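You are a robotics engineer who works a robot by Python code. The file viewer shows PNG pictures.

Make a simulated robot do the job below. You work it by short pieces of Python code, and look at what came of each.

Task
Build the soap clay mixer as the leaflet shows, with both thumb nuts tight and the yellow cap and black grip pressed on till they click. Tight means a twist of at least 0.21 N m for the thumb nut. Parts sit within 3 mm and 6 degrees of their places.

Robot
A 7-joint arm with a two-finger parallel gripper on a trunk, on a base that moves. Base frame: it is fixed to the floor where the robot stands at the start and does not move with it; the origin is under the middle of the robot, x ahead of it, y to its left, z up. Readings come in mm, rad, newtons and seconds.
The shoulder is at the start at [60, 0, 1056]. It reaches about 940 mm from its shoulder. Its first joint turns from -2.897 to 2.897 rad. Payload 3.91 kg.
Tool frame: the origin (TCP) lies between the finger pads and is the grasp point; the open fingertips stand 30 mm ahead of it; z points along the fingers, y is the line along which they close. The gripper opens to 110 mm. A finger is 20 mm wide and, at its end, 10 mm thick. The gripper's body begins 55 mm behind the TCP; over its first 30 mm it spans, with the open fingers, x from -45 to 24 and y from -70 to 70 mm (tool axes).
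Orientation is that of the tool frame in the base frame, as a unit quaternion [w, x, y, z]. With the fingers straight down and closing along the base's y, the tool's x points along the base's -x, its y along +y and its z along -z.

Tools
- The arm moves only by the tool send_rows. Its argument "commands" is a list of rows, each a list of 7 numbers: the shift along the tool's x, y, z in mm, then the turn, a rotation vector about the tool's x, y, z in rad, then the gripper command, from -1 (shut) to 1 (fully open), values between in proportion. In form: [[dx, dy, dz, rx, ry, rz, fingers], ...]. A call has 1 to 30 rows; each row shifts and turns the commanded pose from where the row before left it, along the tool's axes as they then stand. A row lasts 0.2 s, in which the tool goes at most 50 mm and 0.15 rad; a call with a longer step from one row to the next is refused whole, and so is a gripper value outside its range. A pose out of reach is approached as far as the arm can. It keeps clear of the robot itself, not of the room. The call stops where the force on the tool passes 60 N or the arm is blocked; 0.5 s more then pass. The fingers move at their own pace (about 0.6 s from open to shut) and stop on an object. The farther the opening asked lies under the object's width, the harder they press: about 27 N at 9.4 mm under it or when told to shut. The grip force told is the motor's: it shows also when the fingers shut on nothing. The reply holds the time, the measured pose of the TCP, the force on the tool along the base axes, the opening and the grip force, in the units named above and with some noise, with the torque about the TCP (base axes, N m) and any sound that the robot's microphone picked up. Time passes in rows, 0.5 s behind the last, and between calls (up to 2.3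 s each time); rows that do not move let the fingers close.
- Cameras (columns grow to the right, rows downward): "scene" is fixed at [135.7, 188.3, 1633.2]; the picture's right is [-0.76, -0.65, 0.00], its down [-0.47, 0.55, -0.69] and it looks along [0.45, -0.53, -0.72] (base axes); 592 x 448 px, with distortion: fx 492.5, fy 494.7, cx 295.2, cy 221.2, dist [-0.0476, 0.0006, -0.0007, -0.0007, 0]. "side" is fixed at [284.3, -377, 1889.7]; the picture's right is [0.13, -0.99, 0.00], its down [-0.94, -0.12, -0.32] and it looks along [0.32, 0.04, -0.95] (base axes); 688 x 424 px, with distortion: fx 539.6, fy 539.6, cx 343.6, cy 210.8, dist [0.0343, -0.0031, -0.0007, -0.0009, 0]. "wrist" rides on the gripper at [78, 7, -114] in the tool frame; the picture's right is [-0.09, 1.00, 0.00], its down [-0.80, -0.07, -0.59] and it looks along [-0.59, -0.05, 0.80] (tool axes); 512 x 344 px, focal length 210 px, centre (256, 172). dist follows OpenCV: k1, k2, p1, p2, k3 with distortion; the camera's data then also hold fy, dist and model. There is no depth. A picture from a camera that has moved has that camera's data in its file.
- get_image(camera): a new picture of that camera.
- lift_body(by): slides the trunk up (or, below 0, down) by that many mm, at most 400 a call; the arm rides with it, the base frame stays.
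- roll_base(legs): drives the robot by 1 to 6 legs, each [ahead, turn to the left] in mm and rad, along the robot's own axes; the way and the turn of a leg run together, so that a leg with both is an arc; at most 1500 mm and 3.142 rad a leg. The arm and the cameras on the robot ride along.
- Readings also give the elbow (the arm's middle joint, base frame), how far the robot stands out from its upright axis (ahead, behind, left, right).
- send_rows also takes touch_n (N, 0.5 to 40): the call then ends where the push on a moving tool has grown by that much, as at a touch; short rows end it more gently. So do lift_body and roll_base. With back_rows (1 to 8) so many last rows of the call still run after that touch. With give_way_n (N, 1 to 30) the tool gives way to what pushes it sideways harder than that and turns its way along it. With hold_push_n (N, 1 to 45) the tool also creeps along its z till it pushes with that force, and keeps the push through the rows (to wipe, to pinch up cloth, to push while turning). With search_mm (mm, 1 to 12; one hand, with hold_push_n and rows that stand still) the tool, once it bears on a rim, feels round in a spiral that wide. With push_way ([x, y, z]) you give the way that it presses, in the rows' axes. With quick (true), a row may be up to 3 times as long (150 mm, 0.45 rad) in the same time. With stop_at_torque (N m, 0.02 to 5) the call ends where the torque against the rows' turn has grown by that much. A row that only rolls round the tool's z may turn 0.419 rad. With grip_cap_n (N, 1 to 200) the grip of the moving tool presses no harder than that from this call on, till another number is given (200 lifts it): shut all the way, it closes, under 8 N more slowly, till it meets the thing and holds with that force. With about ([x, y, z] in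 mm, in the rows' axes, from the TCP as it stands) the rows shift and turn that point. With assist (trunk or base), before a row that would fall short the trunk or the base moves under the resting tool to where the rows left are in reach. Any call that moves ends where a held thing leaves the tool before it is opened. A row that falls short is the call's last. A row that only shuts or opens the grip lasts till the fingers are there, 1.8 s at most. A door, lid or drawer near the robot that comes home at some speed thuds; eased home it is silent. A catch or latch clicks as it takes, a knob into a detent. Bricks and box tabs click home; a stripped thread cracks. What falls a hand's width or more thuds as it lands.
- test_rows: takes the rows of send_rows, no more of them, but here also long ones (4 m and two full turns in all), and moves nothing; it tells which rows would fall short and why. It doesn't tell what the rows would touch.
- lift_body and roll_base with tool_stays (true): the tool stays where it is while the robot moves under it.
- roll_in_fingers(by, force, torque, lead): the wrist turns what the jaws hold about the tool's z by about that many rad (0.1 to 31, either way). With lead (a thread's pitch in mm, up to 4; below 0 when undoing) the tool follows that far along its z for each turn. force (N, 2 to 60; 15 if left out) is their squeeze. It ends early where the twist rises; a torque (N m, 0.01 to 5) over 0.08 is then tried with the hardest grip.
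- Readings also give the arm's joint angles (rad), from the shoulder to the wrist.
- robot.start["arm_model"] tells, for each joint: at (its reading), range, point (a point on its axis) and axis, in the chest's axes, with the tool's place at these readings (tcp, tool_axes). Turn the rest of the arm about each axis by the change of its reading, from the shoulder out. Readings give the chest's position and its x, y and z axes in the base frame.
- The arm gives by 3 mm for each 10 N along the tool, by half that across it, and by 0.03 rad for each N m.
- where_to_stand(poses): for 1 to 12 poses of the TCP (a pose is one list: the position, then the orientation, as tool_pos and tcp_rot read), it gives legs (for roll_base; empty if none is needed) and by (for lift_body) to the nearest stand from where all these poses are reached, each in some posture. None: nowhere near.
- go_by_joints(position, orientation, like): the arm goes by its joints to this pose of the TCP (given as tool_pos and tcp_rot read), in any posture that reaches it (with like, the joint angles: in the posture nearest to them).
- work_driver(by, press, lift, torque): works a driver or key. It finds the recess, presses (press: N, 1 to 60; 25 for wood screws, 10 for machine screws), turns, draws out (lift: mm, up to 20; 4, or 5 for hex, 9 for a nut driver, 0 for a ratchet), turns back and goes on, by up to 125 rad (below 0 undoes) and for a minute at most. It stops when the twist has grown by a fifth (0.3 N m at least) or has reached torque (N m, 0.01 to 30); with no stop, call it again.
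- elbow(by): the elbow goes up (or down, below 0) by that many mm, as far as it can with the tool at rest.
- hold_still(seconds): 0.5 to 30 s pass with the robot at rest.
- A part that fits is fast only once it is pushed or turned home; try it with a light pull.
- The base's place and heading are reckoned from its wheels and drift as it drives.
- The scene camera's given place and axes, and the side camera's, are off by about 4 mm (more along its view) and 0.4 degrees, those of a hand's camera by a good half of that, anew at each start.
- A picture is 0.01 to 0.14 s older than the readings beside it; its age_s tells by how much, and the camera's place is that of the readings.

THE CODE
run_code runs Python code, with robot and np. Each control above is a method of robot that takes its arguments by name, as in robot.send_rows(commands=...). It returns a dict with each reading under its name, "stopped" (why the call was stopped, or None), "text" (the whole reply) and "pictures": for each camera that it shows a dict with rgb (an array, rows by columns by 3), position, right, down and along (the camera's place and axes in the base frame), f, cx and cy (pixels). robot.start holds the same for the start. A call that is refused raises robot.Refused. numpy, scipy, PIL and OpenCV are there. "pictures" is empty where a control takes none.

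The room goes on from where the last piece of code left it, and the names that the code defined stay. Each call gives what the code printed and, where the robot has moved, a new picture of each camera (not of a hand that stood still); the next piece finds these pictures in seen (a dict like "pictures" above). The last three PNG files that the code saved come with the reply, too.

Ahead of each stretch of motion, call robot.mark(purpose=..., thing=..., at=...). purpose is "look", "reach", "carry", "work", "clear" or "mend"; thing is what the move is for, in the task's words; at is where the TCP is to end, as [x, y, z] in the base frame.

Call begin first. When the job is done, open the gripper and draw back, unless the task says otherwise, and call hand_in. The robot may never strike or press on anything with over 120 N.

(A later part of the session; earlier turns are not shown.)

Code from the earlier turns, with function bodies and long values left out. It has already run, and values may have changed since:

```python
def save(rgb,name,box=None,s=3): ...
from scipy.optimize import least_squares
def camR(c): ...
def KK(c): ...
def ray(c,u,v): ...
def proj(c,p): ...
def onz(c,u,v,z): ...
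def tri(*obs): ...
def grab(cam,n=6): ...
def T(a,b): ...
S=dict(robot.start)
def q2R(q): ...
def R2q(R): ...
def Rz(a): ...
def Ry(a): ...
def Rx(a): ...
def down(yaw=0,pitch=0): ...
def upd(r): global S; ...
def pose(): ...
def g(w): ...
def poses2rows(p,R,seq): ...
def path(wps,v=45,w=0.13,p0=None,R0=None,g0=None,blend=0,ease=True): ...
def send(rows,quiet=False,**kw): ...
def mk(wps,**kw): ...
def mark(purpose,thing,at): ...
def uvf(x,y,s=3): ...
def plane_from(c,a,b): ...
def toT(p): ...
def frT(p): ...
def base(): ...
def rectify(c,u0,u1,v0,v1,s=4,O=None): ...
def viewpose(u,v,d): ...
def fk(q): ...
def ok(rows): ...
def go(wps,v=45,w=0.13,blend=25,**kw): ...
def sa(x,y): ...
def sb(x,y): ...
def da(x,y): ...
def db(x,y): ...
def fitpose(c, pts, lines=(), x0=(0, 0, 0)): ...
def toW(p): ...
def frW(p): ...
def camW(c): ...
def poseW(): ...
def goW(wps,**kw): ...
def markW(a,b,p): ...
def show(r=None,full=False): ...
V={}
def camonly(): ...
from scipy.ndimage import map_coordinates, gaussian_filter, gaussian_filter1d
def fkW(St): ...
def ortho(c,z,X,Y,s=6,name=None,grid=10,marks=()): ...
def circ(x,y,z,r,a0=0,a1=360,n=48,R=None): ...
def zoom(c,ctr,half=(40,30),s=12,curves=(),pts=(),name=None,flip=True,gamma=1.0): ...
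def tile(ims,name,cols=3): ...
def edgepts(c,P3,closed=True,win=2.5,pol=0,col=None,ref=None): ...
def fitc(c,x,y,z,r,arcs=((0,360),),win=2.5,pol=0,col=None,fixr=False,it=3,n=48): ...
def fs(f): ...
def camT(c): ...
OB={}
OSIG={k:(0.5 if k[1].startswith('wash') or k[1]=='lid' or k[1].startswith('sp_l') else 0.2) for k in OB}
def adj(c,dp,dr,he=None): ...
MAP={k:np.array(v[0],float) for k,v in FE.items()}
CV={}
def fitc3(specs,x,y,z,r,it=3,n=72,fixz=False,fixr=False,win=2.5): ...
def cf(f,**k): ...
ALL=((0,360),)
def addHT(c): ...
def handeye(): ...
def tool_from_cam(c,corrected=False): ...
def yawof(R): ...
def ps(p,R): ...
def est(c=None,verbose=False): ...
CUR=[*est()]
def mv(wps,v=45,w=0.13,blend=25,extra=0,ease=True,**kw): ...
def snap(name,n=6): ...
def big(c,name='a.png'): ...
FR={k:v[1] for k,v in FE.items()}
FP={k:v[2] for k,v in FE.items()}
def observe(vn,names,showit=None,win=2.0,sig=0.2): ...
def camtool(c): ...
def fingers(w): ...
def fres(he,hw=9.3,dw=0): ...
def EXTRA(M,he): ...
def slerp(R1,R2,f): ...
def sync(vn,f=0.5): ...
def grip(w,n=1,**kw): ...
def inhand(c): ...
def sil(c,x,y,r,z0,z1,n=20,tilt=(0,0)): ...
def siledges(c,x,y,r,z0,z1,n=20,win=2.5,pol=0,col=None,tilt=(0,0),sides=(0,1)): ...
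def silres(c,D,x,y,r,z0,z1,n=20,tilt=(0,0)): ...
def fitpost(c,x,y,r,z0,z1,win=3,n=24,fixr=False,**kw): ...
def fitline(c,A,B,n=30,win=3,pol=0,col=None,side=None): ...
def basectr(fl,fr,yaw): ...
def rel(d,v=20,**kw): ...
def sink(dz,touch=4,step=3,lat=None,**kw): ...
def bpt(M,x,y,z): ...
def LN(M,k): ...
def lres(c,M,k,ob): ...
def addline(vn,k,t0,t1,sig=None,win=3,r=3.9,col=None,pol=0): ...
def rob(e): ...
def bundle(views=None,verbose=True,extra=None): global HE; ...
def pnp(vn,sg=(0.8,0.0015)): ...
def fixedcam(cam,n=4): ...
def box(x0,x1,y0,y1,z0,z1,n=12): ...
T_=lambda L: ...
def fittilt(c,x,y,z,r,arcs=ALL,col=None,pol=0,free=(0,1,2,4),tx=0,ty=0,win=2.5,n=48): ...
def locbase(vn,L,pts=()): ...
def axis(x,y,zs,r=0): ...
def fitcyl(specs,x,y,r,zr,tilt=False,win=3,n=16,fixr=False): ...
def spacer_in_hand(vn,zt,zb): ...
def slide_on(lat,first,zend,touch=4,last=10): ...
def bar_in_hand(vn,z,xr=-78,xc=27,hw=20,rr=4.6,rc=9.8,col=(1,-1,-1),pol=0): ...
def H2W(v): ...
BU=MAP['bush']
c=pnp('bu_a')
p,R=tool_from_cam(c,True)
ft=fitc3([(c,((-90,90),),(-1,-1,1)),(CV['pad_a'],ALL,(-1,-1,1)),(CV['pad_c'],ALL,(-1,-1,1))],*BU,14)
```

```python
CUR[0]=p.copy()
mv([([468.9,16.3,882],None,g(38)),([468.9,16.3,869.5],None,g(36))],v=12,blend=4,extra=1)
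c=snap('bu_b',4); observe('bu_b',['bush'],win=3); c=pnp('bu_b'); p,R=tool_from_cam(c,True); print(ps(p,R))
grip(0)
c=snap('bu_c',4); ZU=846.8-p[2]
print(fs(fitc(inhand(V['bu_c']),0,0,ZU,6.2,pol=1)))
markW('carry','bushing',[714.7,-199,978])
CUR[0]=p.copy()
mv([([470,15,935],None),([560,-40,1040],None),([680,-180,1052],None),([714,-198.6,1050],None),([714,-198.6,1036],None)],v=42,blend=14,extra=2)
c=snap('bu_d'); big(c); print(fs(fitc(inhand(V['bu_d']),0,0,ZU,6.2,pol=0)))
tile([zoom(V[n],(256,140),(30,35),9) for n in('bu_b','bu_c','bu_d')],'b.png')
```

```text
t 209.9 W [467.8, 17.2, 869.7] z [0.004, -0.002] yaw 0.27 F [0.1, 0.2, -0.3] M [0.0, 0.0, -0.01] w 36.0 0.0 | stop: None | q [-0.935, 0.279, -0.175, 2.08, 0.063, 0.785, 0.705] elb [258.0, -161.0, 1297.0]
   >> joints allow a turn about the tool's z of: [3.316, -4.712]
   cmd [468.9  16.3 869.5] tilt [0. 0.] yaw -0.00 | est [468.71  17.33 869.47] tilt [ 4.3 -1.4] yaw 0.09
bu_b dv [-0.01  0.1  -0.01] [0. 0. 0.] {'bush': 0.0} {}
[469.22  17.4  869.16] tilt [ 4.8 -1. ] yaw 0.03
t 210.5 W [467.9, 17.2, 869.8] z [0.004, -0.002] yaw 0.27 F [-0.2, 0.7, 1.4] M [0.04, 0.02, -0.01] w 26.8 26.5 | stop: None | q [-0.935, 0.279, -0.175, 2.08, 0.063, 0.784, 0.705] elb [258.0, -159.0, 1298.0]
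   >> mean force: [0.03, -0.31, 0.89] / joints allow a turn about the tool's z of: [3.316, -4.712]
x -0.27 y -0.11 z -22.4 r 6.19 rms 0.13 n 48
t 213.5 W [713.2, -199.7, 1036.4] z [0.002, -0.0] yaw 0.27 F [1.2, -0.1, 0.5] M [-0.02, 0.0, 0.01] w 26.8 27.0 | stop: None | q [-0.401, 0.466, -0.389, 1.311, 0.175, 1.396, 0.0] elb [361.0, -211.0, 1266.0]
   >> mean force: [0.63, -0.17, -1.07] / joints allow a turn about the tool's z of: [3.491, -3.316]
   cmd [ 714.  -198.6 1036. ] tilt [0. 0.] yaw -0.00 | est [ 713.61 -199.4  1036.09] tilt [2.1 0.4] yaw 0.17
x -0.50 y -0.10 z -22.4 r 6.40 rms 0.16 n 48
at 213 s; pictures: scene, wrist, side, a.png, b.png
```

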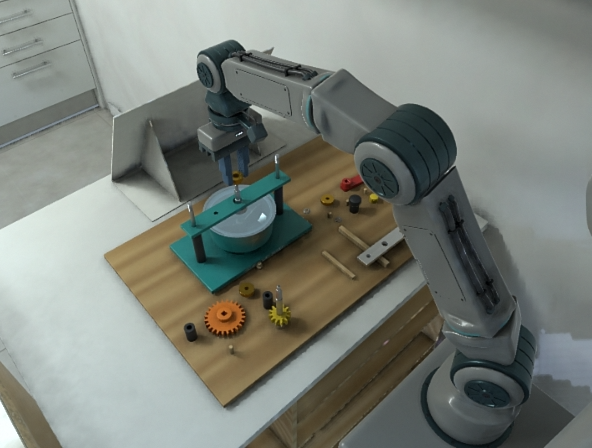

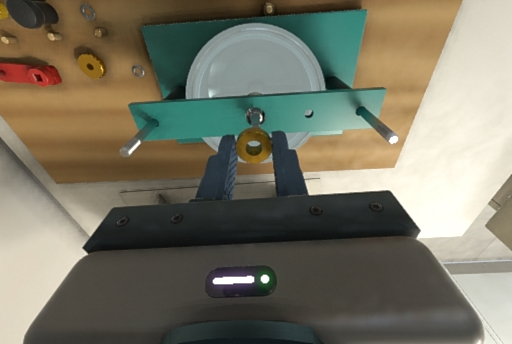

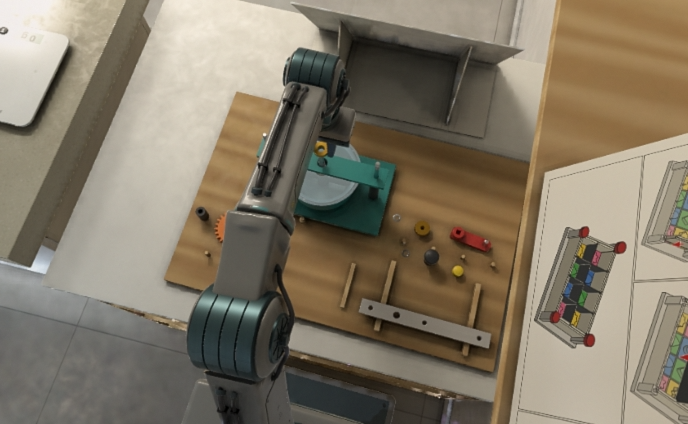

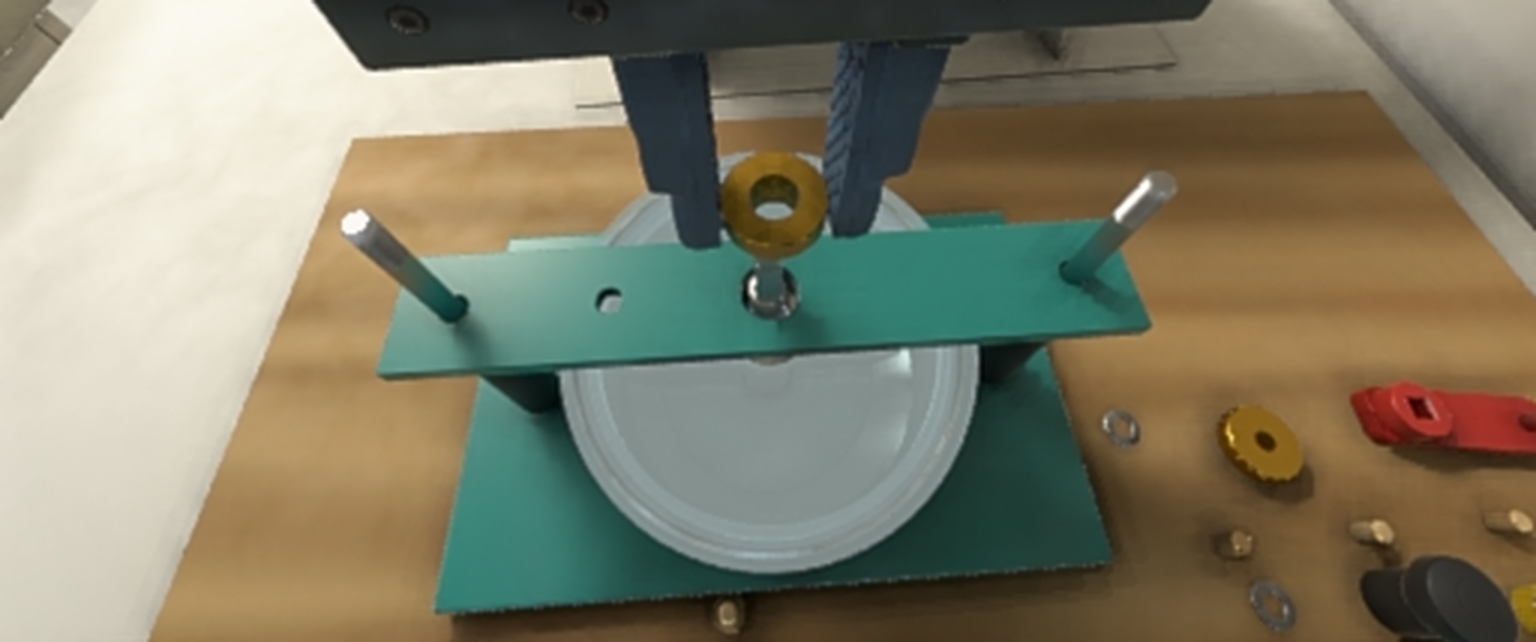

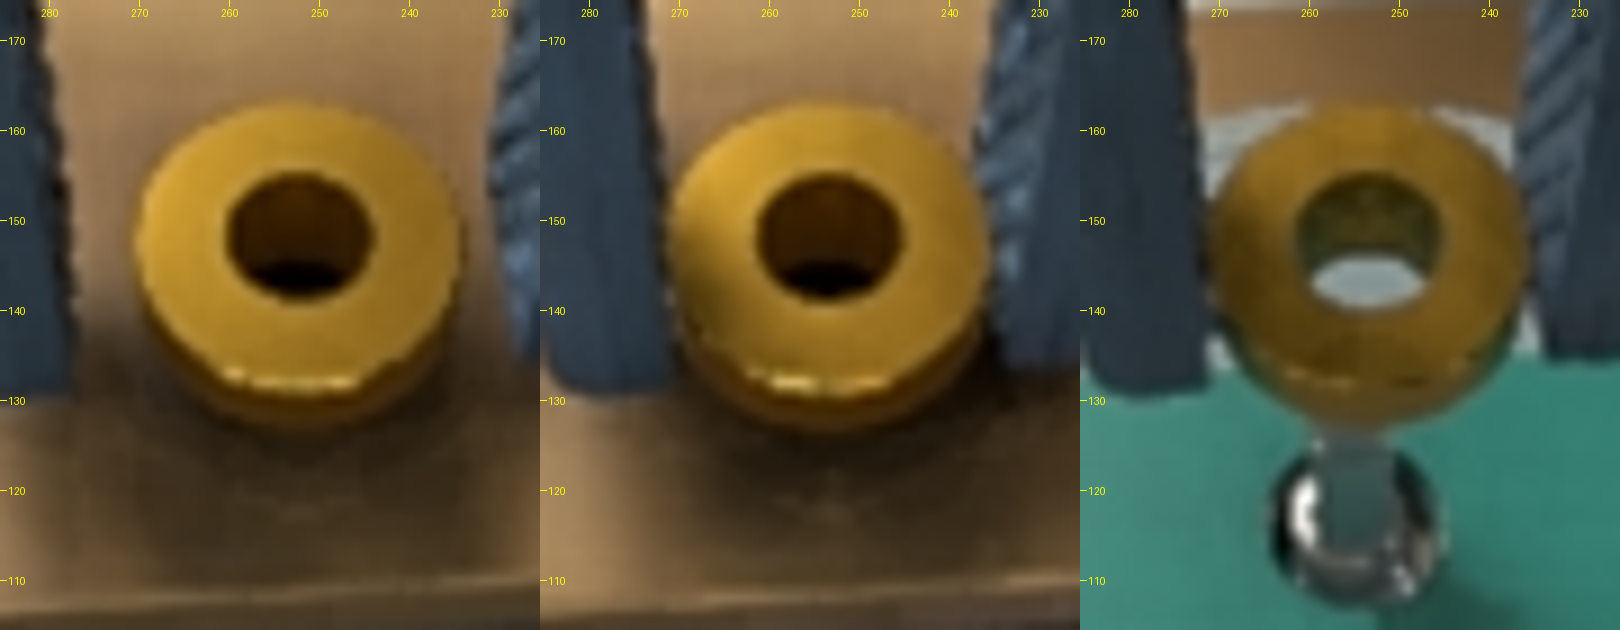

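```python
c,cvs=locbase('bu_d',[('pL',955,988),('pR',955,988),('eN',.02,.97),('eR',.03,.3),('eL',.03,.35)],['nut2','wash1'])
p,R=tool_from_cam(c,True)
ZTB=946.6
hp=fitc(c,*bpt(MAP,0,54,0)[:2],ZTB,4.2,col=(-1,.6,.6)); hc=fitc(c,*MAP['base'][:2],ZTB,9.8,arcs=((50,310),),col=(-1,.7,.6)); print('pinion hole',fs(hp),'centre hole',fs(hc))
e1=fitline(c,[*bpt(MAP,-20,-115,0)[:2],ZTB],[*bpt(MAP,-20,115,0)[:2],ZTB],pol=-1,win=2); print(e1['A'],e1['B'],e1['ang']-90,e1['rms'])
print('bushing',H2W([-0.3,-0.1,ZU-16]))
sc=fixedcam('scene'); sd=fixedcam('side')
print('shaft y',fs(fitpost(c,713.8,-198.6,4,960,972,win=2)))
ce=CV['teal_e']; print('teal_e view',fs(fitpost(ce,713.8,-198.6,4,958,970,win=3)),fs(fitc(ce,715,-199,ZTB,9.8,arcs=((150,390),),pol=1)))
tile([zoom(c,(255,120),(20,20),18,[circ(713.8,-198.6,952.5,6),cf(hc),circ(713.8,-198.6,976.5,4)]),zoom(sc,[714,-198.6,965],(15,20),18,[axis(713.8,-198.6,range(946,996,5))],flip=False)],'a.png')
```

```text
bu_d dv [-0.41 -0.53 -0.12] [-0.4  0.8 -0.5] {'nut2': 0.04, 'wash1': 1.41} {'pL': 0.04, 'pR': 0.01, 'eN': 0.11, 'eR': 0.18, 'eL': 0.08}
tool [ 713.55 -199.85 1036.4 ] tilt [ 1.8 -0.3] yaw 0.09
pinion hole x 716.58 y -145.44 z 946.6 r 4.50 rms 0.15 n 48 centre hole x 715.53 y -199.25 z 946.6 r 9.80 rms 0.28 n 31
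[ 692.8   -313.503  946.6  ] [698.946 -83.585 946.6  ] -1.5313072173145628 0.12818604229056463
bushing [ 713.322 -199.957  998.043]
shaft y x 713.84 y -198.14 z 960.0 r 5.18 rms 0.23 n 41
teal_e view x 712.32 y -198.43 z 958.0 r 4.09 rms 0.15 n 48 x 713.86 y -198.79 z 946.6 r 9.83 rms 0.26 n 31
at 213 s; pictures: a.png
```

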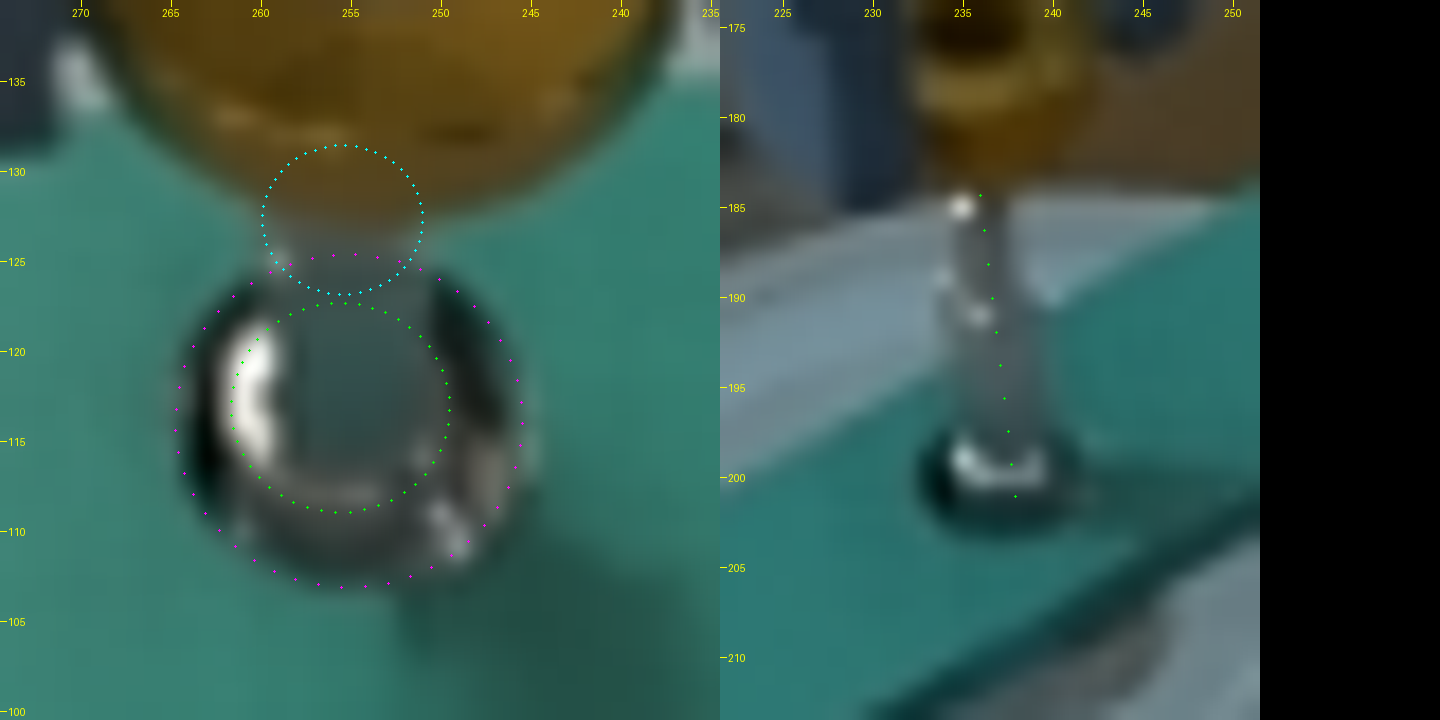

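```python
CUR[0]=p.copy()
r=sink(47.5,touch=3.5,step=4,lat=(0.5,1.4))
c=snap('bu_e',4); zoom(c,(256,140),(30,35),12,name='a.png')
```

```text
t 216.5 W [714.1, -197.6, 987.9] z [0.002, -0.0] yaw 0.27 F [-0.7, -0.7, -0.5] M [-0.02, 0.0, 0.02] w 26.8 27.1 | stop: None | q [-0.405, 0.487, -0.375, 1.414, 0.182, 1.272, -0.005] elb [369.0, -202.0, 1259.0]
   >> joints allow a turn about the tool's z of: [3.491, -3.316]
   cmd [ 714.05 -198.45  988.9 ] tilt [0. 0.] yaw -0.00 | est [ 713.92 -197.42  987.91] tilt [1.8 0.9] yaw 0.22
at 217 s; pictures: scene, wrist, side, a.png
```

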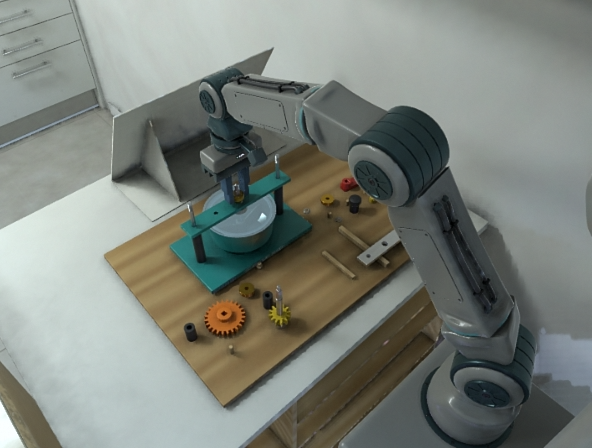

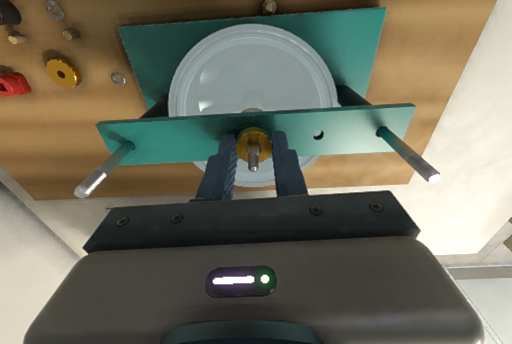

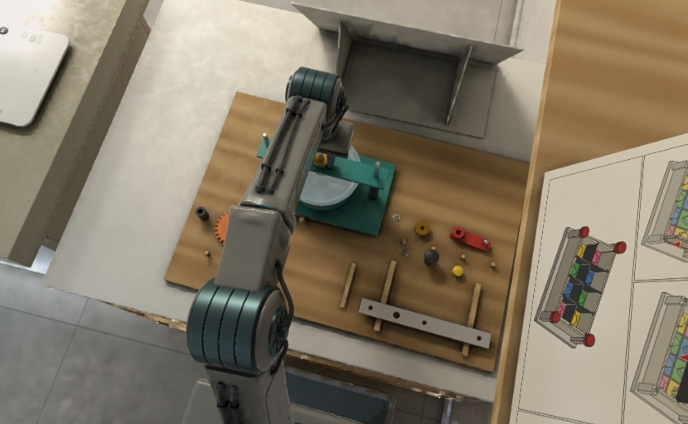

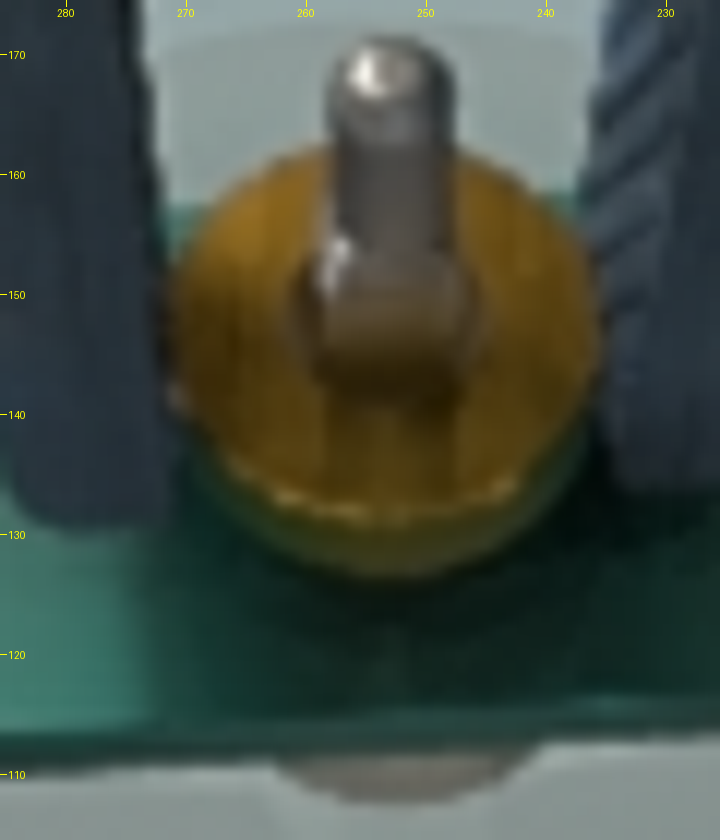

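```python
MAP['tP2']=np.array([716.58,-145.44,ZTB]); FR['tP2']=4.4; FP['tP2']=(-1,.6,.6); OB[('bu_d','tP2')]=hp['uv']; OSIG[('bu_d','tP2')]=.2
c,cvs=locbase('bu_e',[('pL',955,988),('pR',955,988),('eN',.02,.97),('eR',.03,.3),('eL',.03,.35)],['nut2'])
p,R=tool_from_cam(c,True); hp2=fitc(c,*MAP['tP2'],4.4,col=(-1,.6,.6)); print(fs(hp2))
HC=np.array([hp2['x'],hp2['y']])-54*Rz(MAP['basep'][0])[:2,1]
b=H2W([-0.3,-0.1,ZU-16]); d=HC-b[:2]; print('hole',HC,'bushing',b,d)
CUR[0]=CUR[0]
r=sink(13,touch=4,step=1.8,lat=d)
c=snap('bu_f',4); big(c)
```

```text
bu_e dv [0.88 0.51 0.1 ] [ 0.  -0.4 -0.3] {'nut2': 0.07} {'pL': 0.01, 'pR': 0.09, 'eN': 0.12, 'eR': 0.12, 'eL': 0.09}
tool [ 714.37 -198.07  988.2 ] tilt [1.7 1.2] yaw 0.16
x 716.80 y -145.46 z 946.6 r 4.42 rms 0.16 n 47
hole [ 715.39  -199.441] bushing [ 714.133 -198.128  949.839] [ 1.257 -1.313]
t 219.1 W [715.5, -199.8, 977.8] z [0.002, -0.0] yaw 0.27 F [-0.4, 0.9, 0.8] M [0.03, -0.0, -0.03] w 26.8 26.7 | stop: stopped in row 9: the force on the tool changed by as much as was asked; the commanded pose now lies on the row's line, as far along as the tool got | q [-0.401, 0.496, -0.372, 1.431, 0.185, 1.246, -0.009] elb [371.0, -201.0, 1259.0]
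   >> joints allow a turn about the tool's z of: [3.491, -3.316] / stopped in row 9: the force on the tool changed by as much as was asked; the commanded pose now lies on the row's line, as far along as the tool got
   cmd [ 715.31 -199.76  975.9 ] tilt [0. 0.] yaw -0.00 | est [ 715.1  -198.64  977.63] tilt [2.2 0.6] yaw 0.17
at 219 s; pictures: scene, wrist, side, a.png
```

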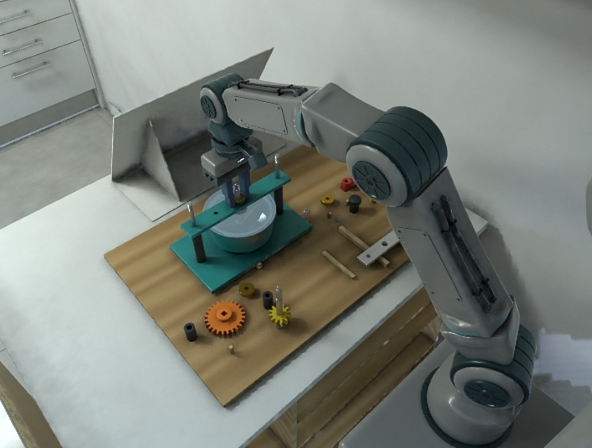

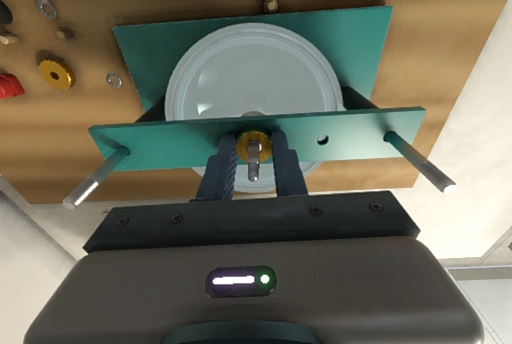

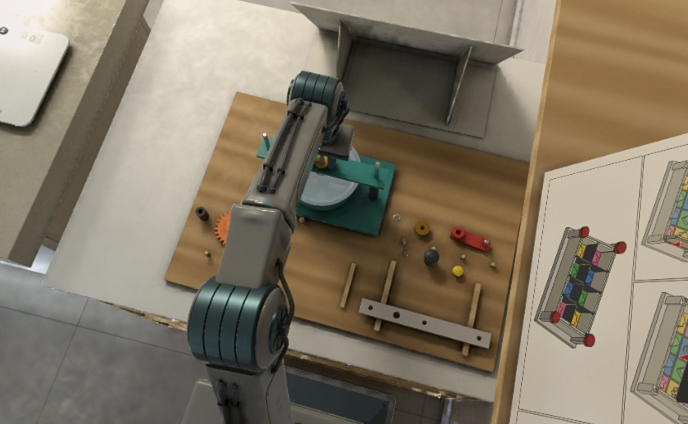

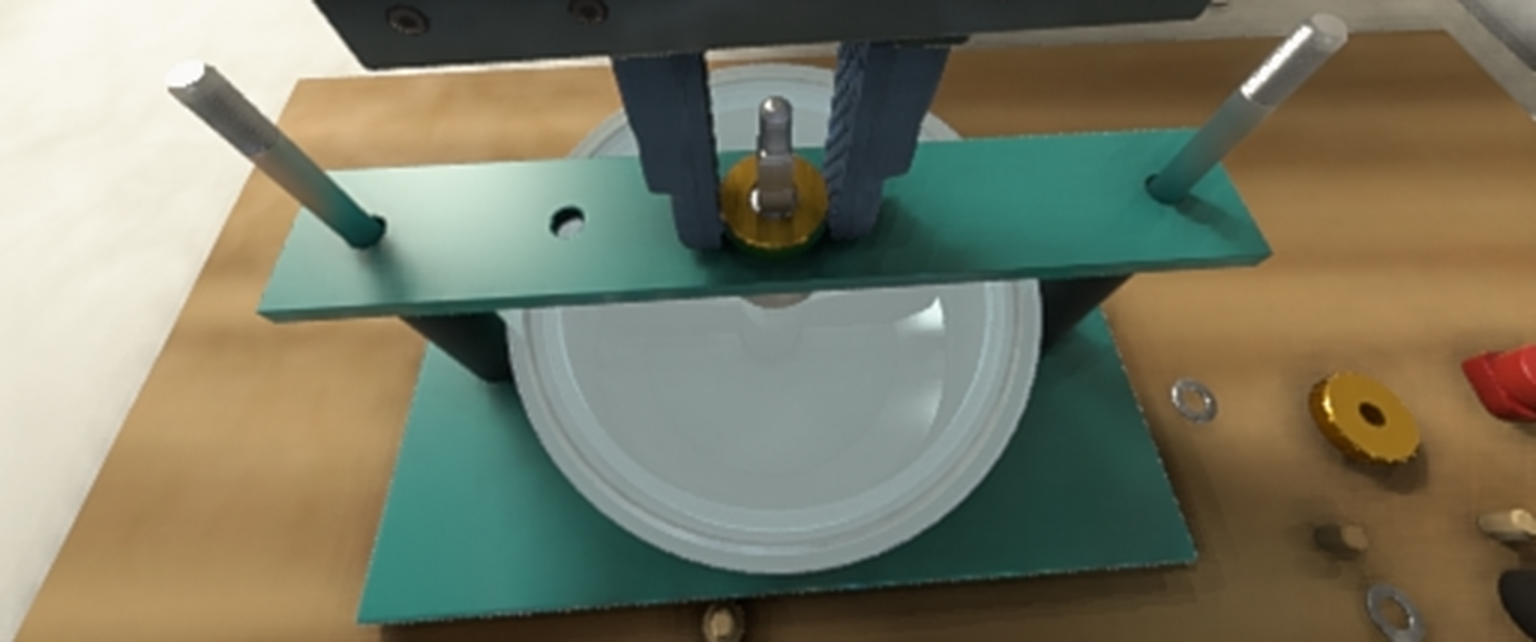

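```python
markW('clear','bushing',[715,-199,1030])
grip(38,1)
GE=MAP['gear']
mv([([715.2,-199.2,1026],None,g(40))],v=35)
c=snap('bu_g'); big(c,'c.png')
markW('reach','orange gear',[GE[0],GE[1],876])
mv([([690,-185,1040],down(0),g(42)),([610,-85,1000],down(0),g(42)),([GE[0],GE[1],940],down(0),g(42)),([GE[0],GE[1],900],down(0),g(42))],v=45,blend=18,extra=1)
c=snap('ge_a',8); big(c)
observe('ge_a',['sp_s2','sp_s1','nut1'],'b.png',win=3); pnp('ge_a')
```

```text
t 219.7 W [715.5, -199.6, 977.6] z [0.002, -0.0] yaw 0.27 F [-1.5, -0.2, 0.4] M [-0.02, 0.0, 0.03] w 37.6 0.0 | stop: None | q [-0.401, 0.496, -0.372, 1.431, 0.185, 1.246, -0.009] elb [371.0, -201.0, 1259.0]
   >> mean force: [-0.34, -0.39, 0.15] / joints allow a turn about the tool's z of: [3.491, -3.316]
t 220.7 W [715.0, -200.2, 1025.9] z [0.004, 0.002] yaw 0.27 F [-0.5, -0.5, 0.4] M [-0.03, 0.03, -0.01] w 39.7 0.0 | stop: None | q [-0.391, 0.471, -0.374, 1.328, 0.171, 1.37, 0.002] elb [366.0, -207.0, 1264.0]
   >> joints allow a turn about the tool's z of: [3.491, -3.316]
   cmd [ 715.2 -199.2 1026. ] tilt [2.2 0.6] yaw 0.17 | est [ 715.4  -200.   1025.98] tilt [4.2 1.1] yaw 0.13
t 222.8 W [578.2, -47.6, 900.8] z [0.002, -0.0] yaw 0.16 F [0.2, 0.2, 0.1] M [0.02, -0.0, 0.02] w 41.5 0.1 | stop: None | q [-0.721, 0.351, -0.251, 1.876, 0.106, 0.925, 0.403] elb [302.0, -169.0, 1287.0]
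   >> joints allow a turn about the tool's z of: [3.491, -4.363]
   cmd [577.74 -46.28 900.  ] tilt [0. 0.] yaw -0.00 | est [578.37 -47.54 899.94] tilt [2.5 0.7] yaw 0.07
ge_a dv [-0.28  0.13  1.07] [-0.  -0.3  0.2] {'sp_s2': 0.15, 'sp_s1': 0.02, 'nut1': 0.2} {}
at 223 s; pictures: scene, wrist, side, c.png, a.png, b.png
```

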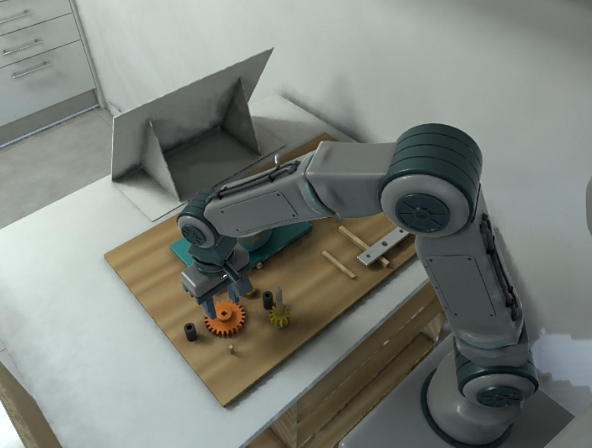

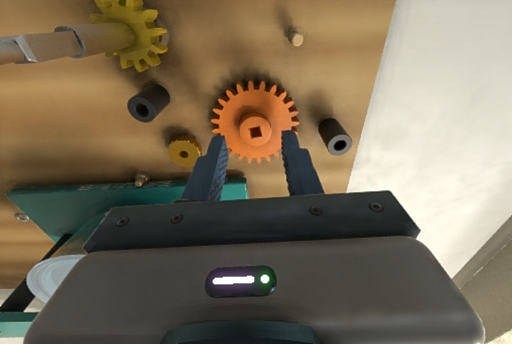

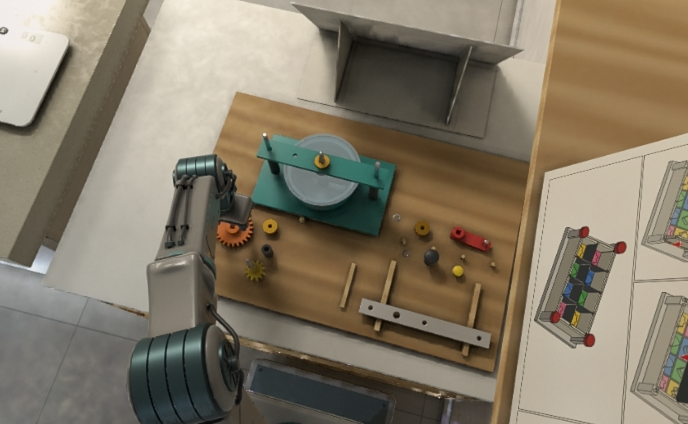

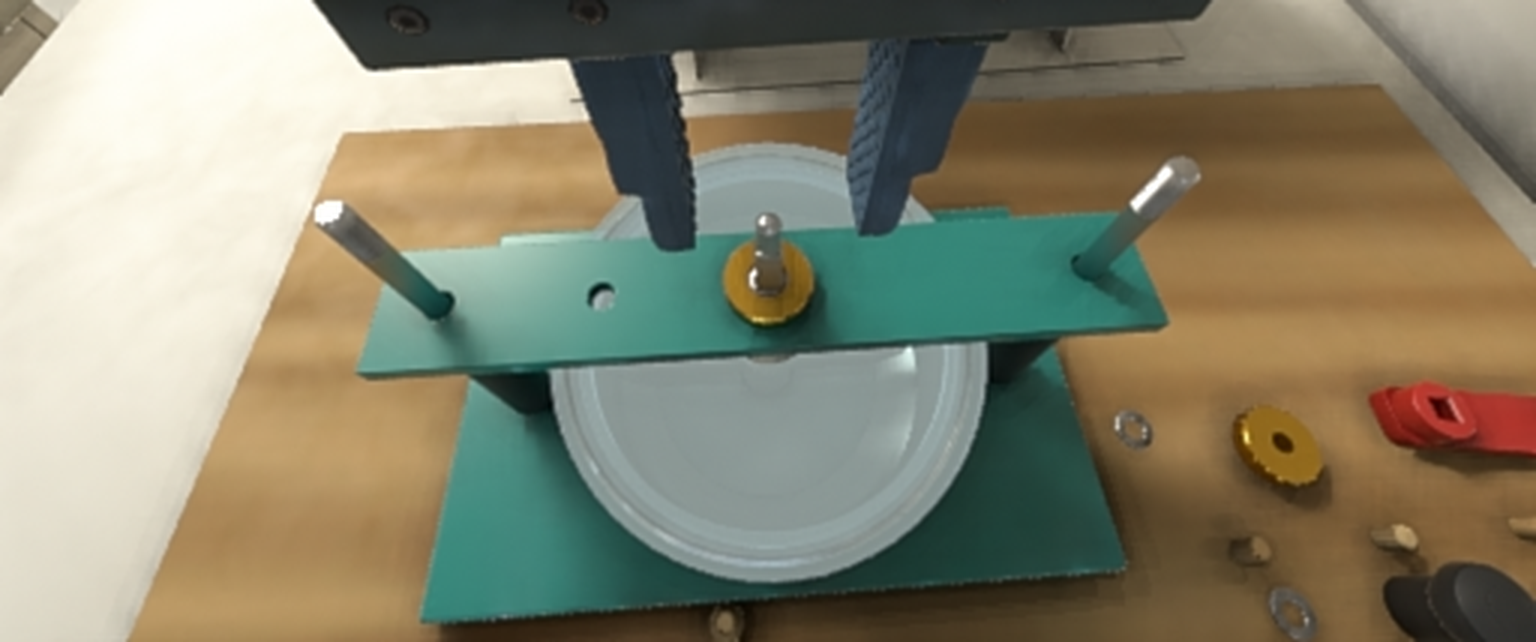

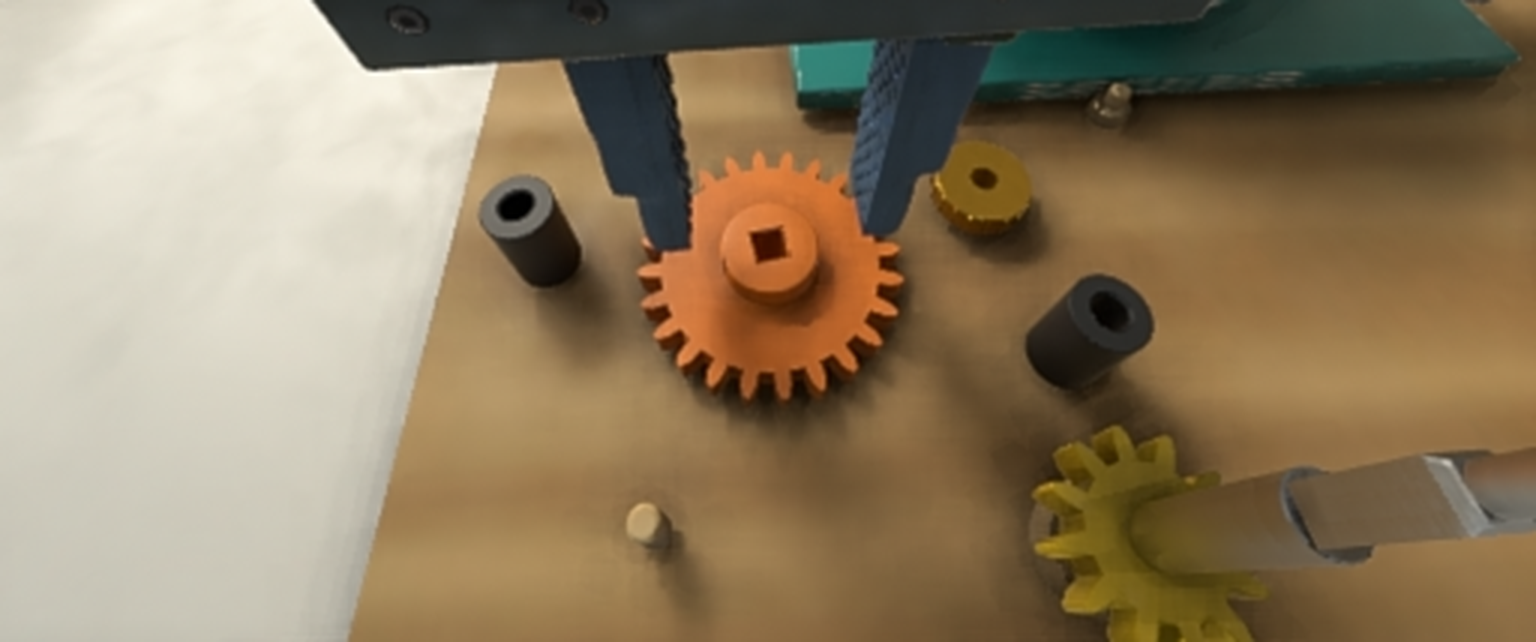

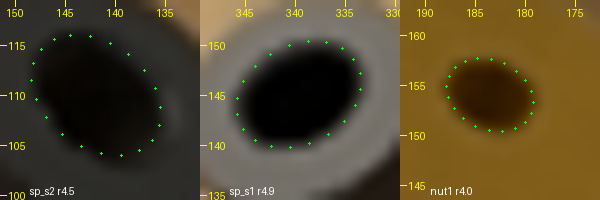

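```python
def sqpts(x,y,z,s,a,k,n=8,f=0.36):
    t=np.linspace(-f,f,n)*s; return np.c_[np.full(n,s/2),t,0*t]@Rz(a+90*k).T+[x,y,z]
def fitsq(c,x,y,z,s,a,pol=1,col=None,sides=(0,1,2,3)):
    P_=np.array([x,y,s,a],float)
    for it in range(4):
        D=[(k,*edgepts(c,sqpts(P_[0],P_[1],z,P_[2],P_[3],k),closed=False,win=2 if it==0 else 1.5,pol=pol,col=col,ref=proj(c,[P_[0],P_[1],z])[0])) for k in sides]
        s_=least_squares(lambda q:np.concatenate([((proj(c,sqpts(q[0],q[1],z,q[2],q[3],k))-e)*nr).sum(1)[gd] for k,e,nr,st,gd in D]),P_,loss='cauchy',f_scale=.25); P_=s_.x
    return P_,float(np.median(np.abs(s_.fun))*1.48)
def ringprof(c,x,y,z,r,col,a0=0,a1=360):
    P3=circ(x,y,z,r,a0,a1,int((a1-a0)*2)); uv=proj(c,P3); a=np.degrees(np.arctan2(P3[:,1]-y,P3[:,0]-x))
    im=c['rgb'].astype(float)@np.array(col,float); return a,map_coordinates(im,[uv[:,1],uv[:,0]],order=1)
def phase(c,x,y,z,r,N,col,arcs=((0,360),)):
    Z=0;n=0
    for a0,a1 in arcs:
        a,v=ringprof(c,x,y,z,r,col,a0,a1); v=v-gaussian_filter1d(v,720/N*0.6); Z+=(v*np.exp(1j*N*np.radians(a))).sum(); n+=len(a)
    return np.degrees(np.angle(Z))/N,abs(Z)/n
c=CV['ge_a']; p,R=tool_from_cam(c,True); print(ps(p,R))
sq,e=fitsq(c,*GE,8.8,0); print('square',sq,e)
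hb=fitc(c,*GE,14,arcs=((100,260),),pol=-1); print('hub',fs(hb))
for z in(838,840,841,842,843,844,846): print(z,[np.round(phase(c,sq[0],sq[1],z,37,24,(1,0,-.5),arcs=ar),2) for ar in(((-30,30),),((150,210),),((90,135),),((225,270),))])
ortho(c,842,(530,625),(-95,0),8,'a.png')
# paddle blades
for vn in('pad_f','pad_g','sl_e','s2_e','s2_d','lid_d'):
    pass
tile([ortho(CV[vn],897,(690,740),(-270,-128),6) for vn in('pad_g','s2_e','lid_d','teal_e')],'b.png',1)
```

```text
[578.1  -47.6  900.58] tilt [3.2 1.9] yaw 0.06
square [577.171 -46.43    9.359   7.338] 0.1499739866609884
hub x 576.48 y -46.57 z 852.4 r 13.33 rms 0.16 n 21
838 [array([-0.01, 18.24]), array([ 1.05, 25.17]), array([-1.47, 23.66]), array([ 3.5, 29.5])]
840 [array([ 0.13, 19.46]), array([ 0.93, 28.29]), array([-0.41, 24.91]), array([ 2.07, 30.28])]
841 [array([ 0.18, 18.92]), array([ 0.88, 29.46]), array([ 0.11, 25.22]), array([ 1.39, 31.  ])]
842 [array([ 0.26, 17.6 ]), array([ 0.82, 30.29]), array([ 0.63, 25.24]), array([ 0.75, 31.67])]
843 [array([ 0.3, 15.2]), array([ 0.77, 30.72]), array([ 1.18, 24.79]), array([ 0.14, 31.87])]
844 [array([ 0.35, 11.92]), array([ 0.72, 30.75]), array([ 1.77, 24.02]), array([-0.46, 31.59])]
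846 [array([0.46, 5.12]), array([ 0.62, 29.57]), array([ 3.1 , 22.31]), array([-1.71, 29.39])]
at 223 s; pictures: a.png, b.png
```

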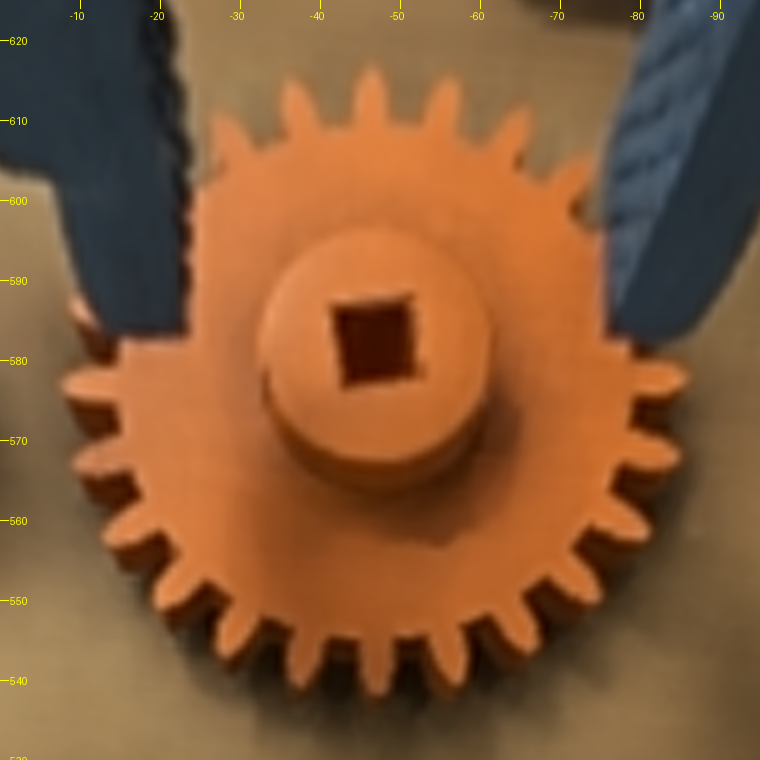

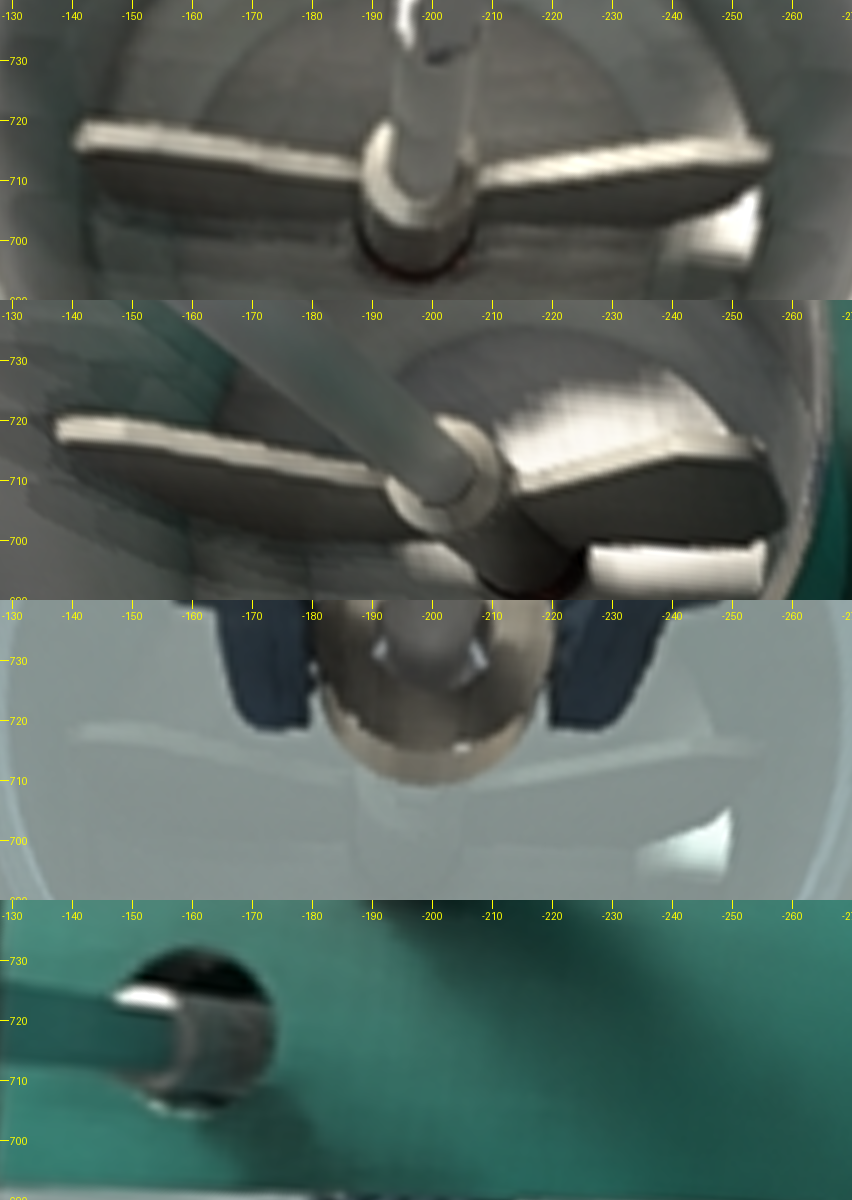

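```python
CUR[0]=p.copy()
mv([([577.2,-46.4,887],None,g(38)),([577.2,-46.4,875.2],None,g(36))],v=12,blend=4,extra=1)
c=snap('ge_b',4); observe('ge_b',['sp_s2','sp_s1','nut1'],win=3); c=pnp('ge_b'); p,R=tool_from_cam(c,True); print(ps(p,R))
if np.abs(S['ft_force']).max()<3:
    grip(0)
    c=snap('ge_c',6); ZG=852.4-p[2]; ZGB=842.2-p[2]
    def gear_in_hand(vn):
        ch=inhand(V[vn]); sq,e=fitsq(ch,0,0,ZG,9.3,8); ph=[np.round(phase(ch,sq[0],sq[1],ZGB,37,24,(1,0,-.5),arcs=ar),2) for ar in(((-30,30),),((150,210),),((105,150),),((210,255),))]
        print(vn,sq,e,ph); return sq,ph
    sq,ph=gear_in_hand('ge_c')
    markW('carry','orange gear',[715.3,-199.3,999])
    CUR[0]=p.copy()
    GY=-1.3-(ph[1][0]+7.5)+(yawof(CUR[1])-yawof(R)); print('yaw to',GY)
    mv([([577,-47,940],None),([620,-110,1050],down(GY/2)),([700,-190,1060],down(GY)),([715.3,-199.3,1058],down(GY)),([715.3,-199.3,1042],down(GY))],v=40,blend=14,extra=2)
    c=snap('ge_d',6); big(c); sq,ph=gear_in_hand('ge_d')
```

```text
t 224.0 W [577.2, -46.4, 874.6] z [0.002, -0.0] yaw 0.16 F [0.1, 0.3, -0.1] M [-0.04, 0.01, 0.04] w 35.6 0.1 | stop: None | q [-0.717, 0.386, -0.241, 1.906, 0.119, 0.86, 0.398] elb [310.0, -160.0, 1279.0]
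   >> joints allow a turn about the tool's z of: [3.491, -4.363]
   cmd [577.2 -46.4 875.2] tilt [0. 0.] yaw -0.00 | est [577.17 -45.7  874.51] tilt [2.2 0.1] yaw 0.08
ge_b dv [0.35 0.28 0.09] [-0.2  0.5  1. ] {'sp_s2': 0.28, 'sp_s1': 0.09, 'nut1': 0.27} {}
[577.38 -45.43 874.69] tilt [ 1.5 -1.1] yaw 0.14
t 224.5 W [577.1, -46.6, 874.7] z [0.002, -0.002] yaw 0.16 F [0.6, 0.9, 0.4] M [-0.07, -0.01, -0.01] w 27.0 27.2 | stop: None | q [-0.719, 0.386, -0.241, 1.906, 0.117, 0.862, 0.4] elb [310.0, -160.0, 1279.0]
   >> mean force: [0.47, -0.25, 0.6] / joints allow a turn about the tool's z of: [3.491, -4.363]
ge_c [ 0.332 -0.048  9.214  8.894] 0.27154716975949084 [array([ 1.32, 13.65]), array([ 0.62, 27.88]), array([ 1.02, 27.88]), array([ 0.21, 15.98])]
yaw to -9.560824065952515
t 227.1 W [714.8, -199.7, 1043.4] z [-0.002, 0.002] yaw -9.59 F [0.1, 0.1, -0.3] M [0.02, -0.03, 0.0] w 27.0 27.1 | stop: None | q [-0.405, 0.473, -0.401, 1.286, 0.183, 1.421, 0.164] elb [365.0, -205.0, 1264.0]
   >> mean force: [0.35, 0.0, -0.83] / joints allow a turn about the tool's z of: [3.316, -3.491]
   cmd [ 715.3 -199.3 1042. ] tilt [0. 0.] yaw -9.56 | est [ 715.12 -200.09 1042.48] tilt [-2.3  2. ] yaw -9.54
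ge_d [ 0.371 -0.132  9.031 10.407] 0.3249353969752006 [array([ 0.9 , 23.37]), array([ 0.29, 32.69]), array([ 1.57, 25.33]), array([-1.29, 10.17])]
at 227 s; pictures: scene, wrist, side, a.png
```

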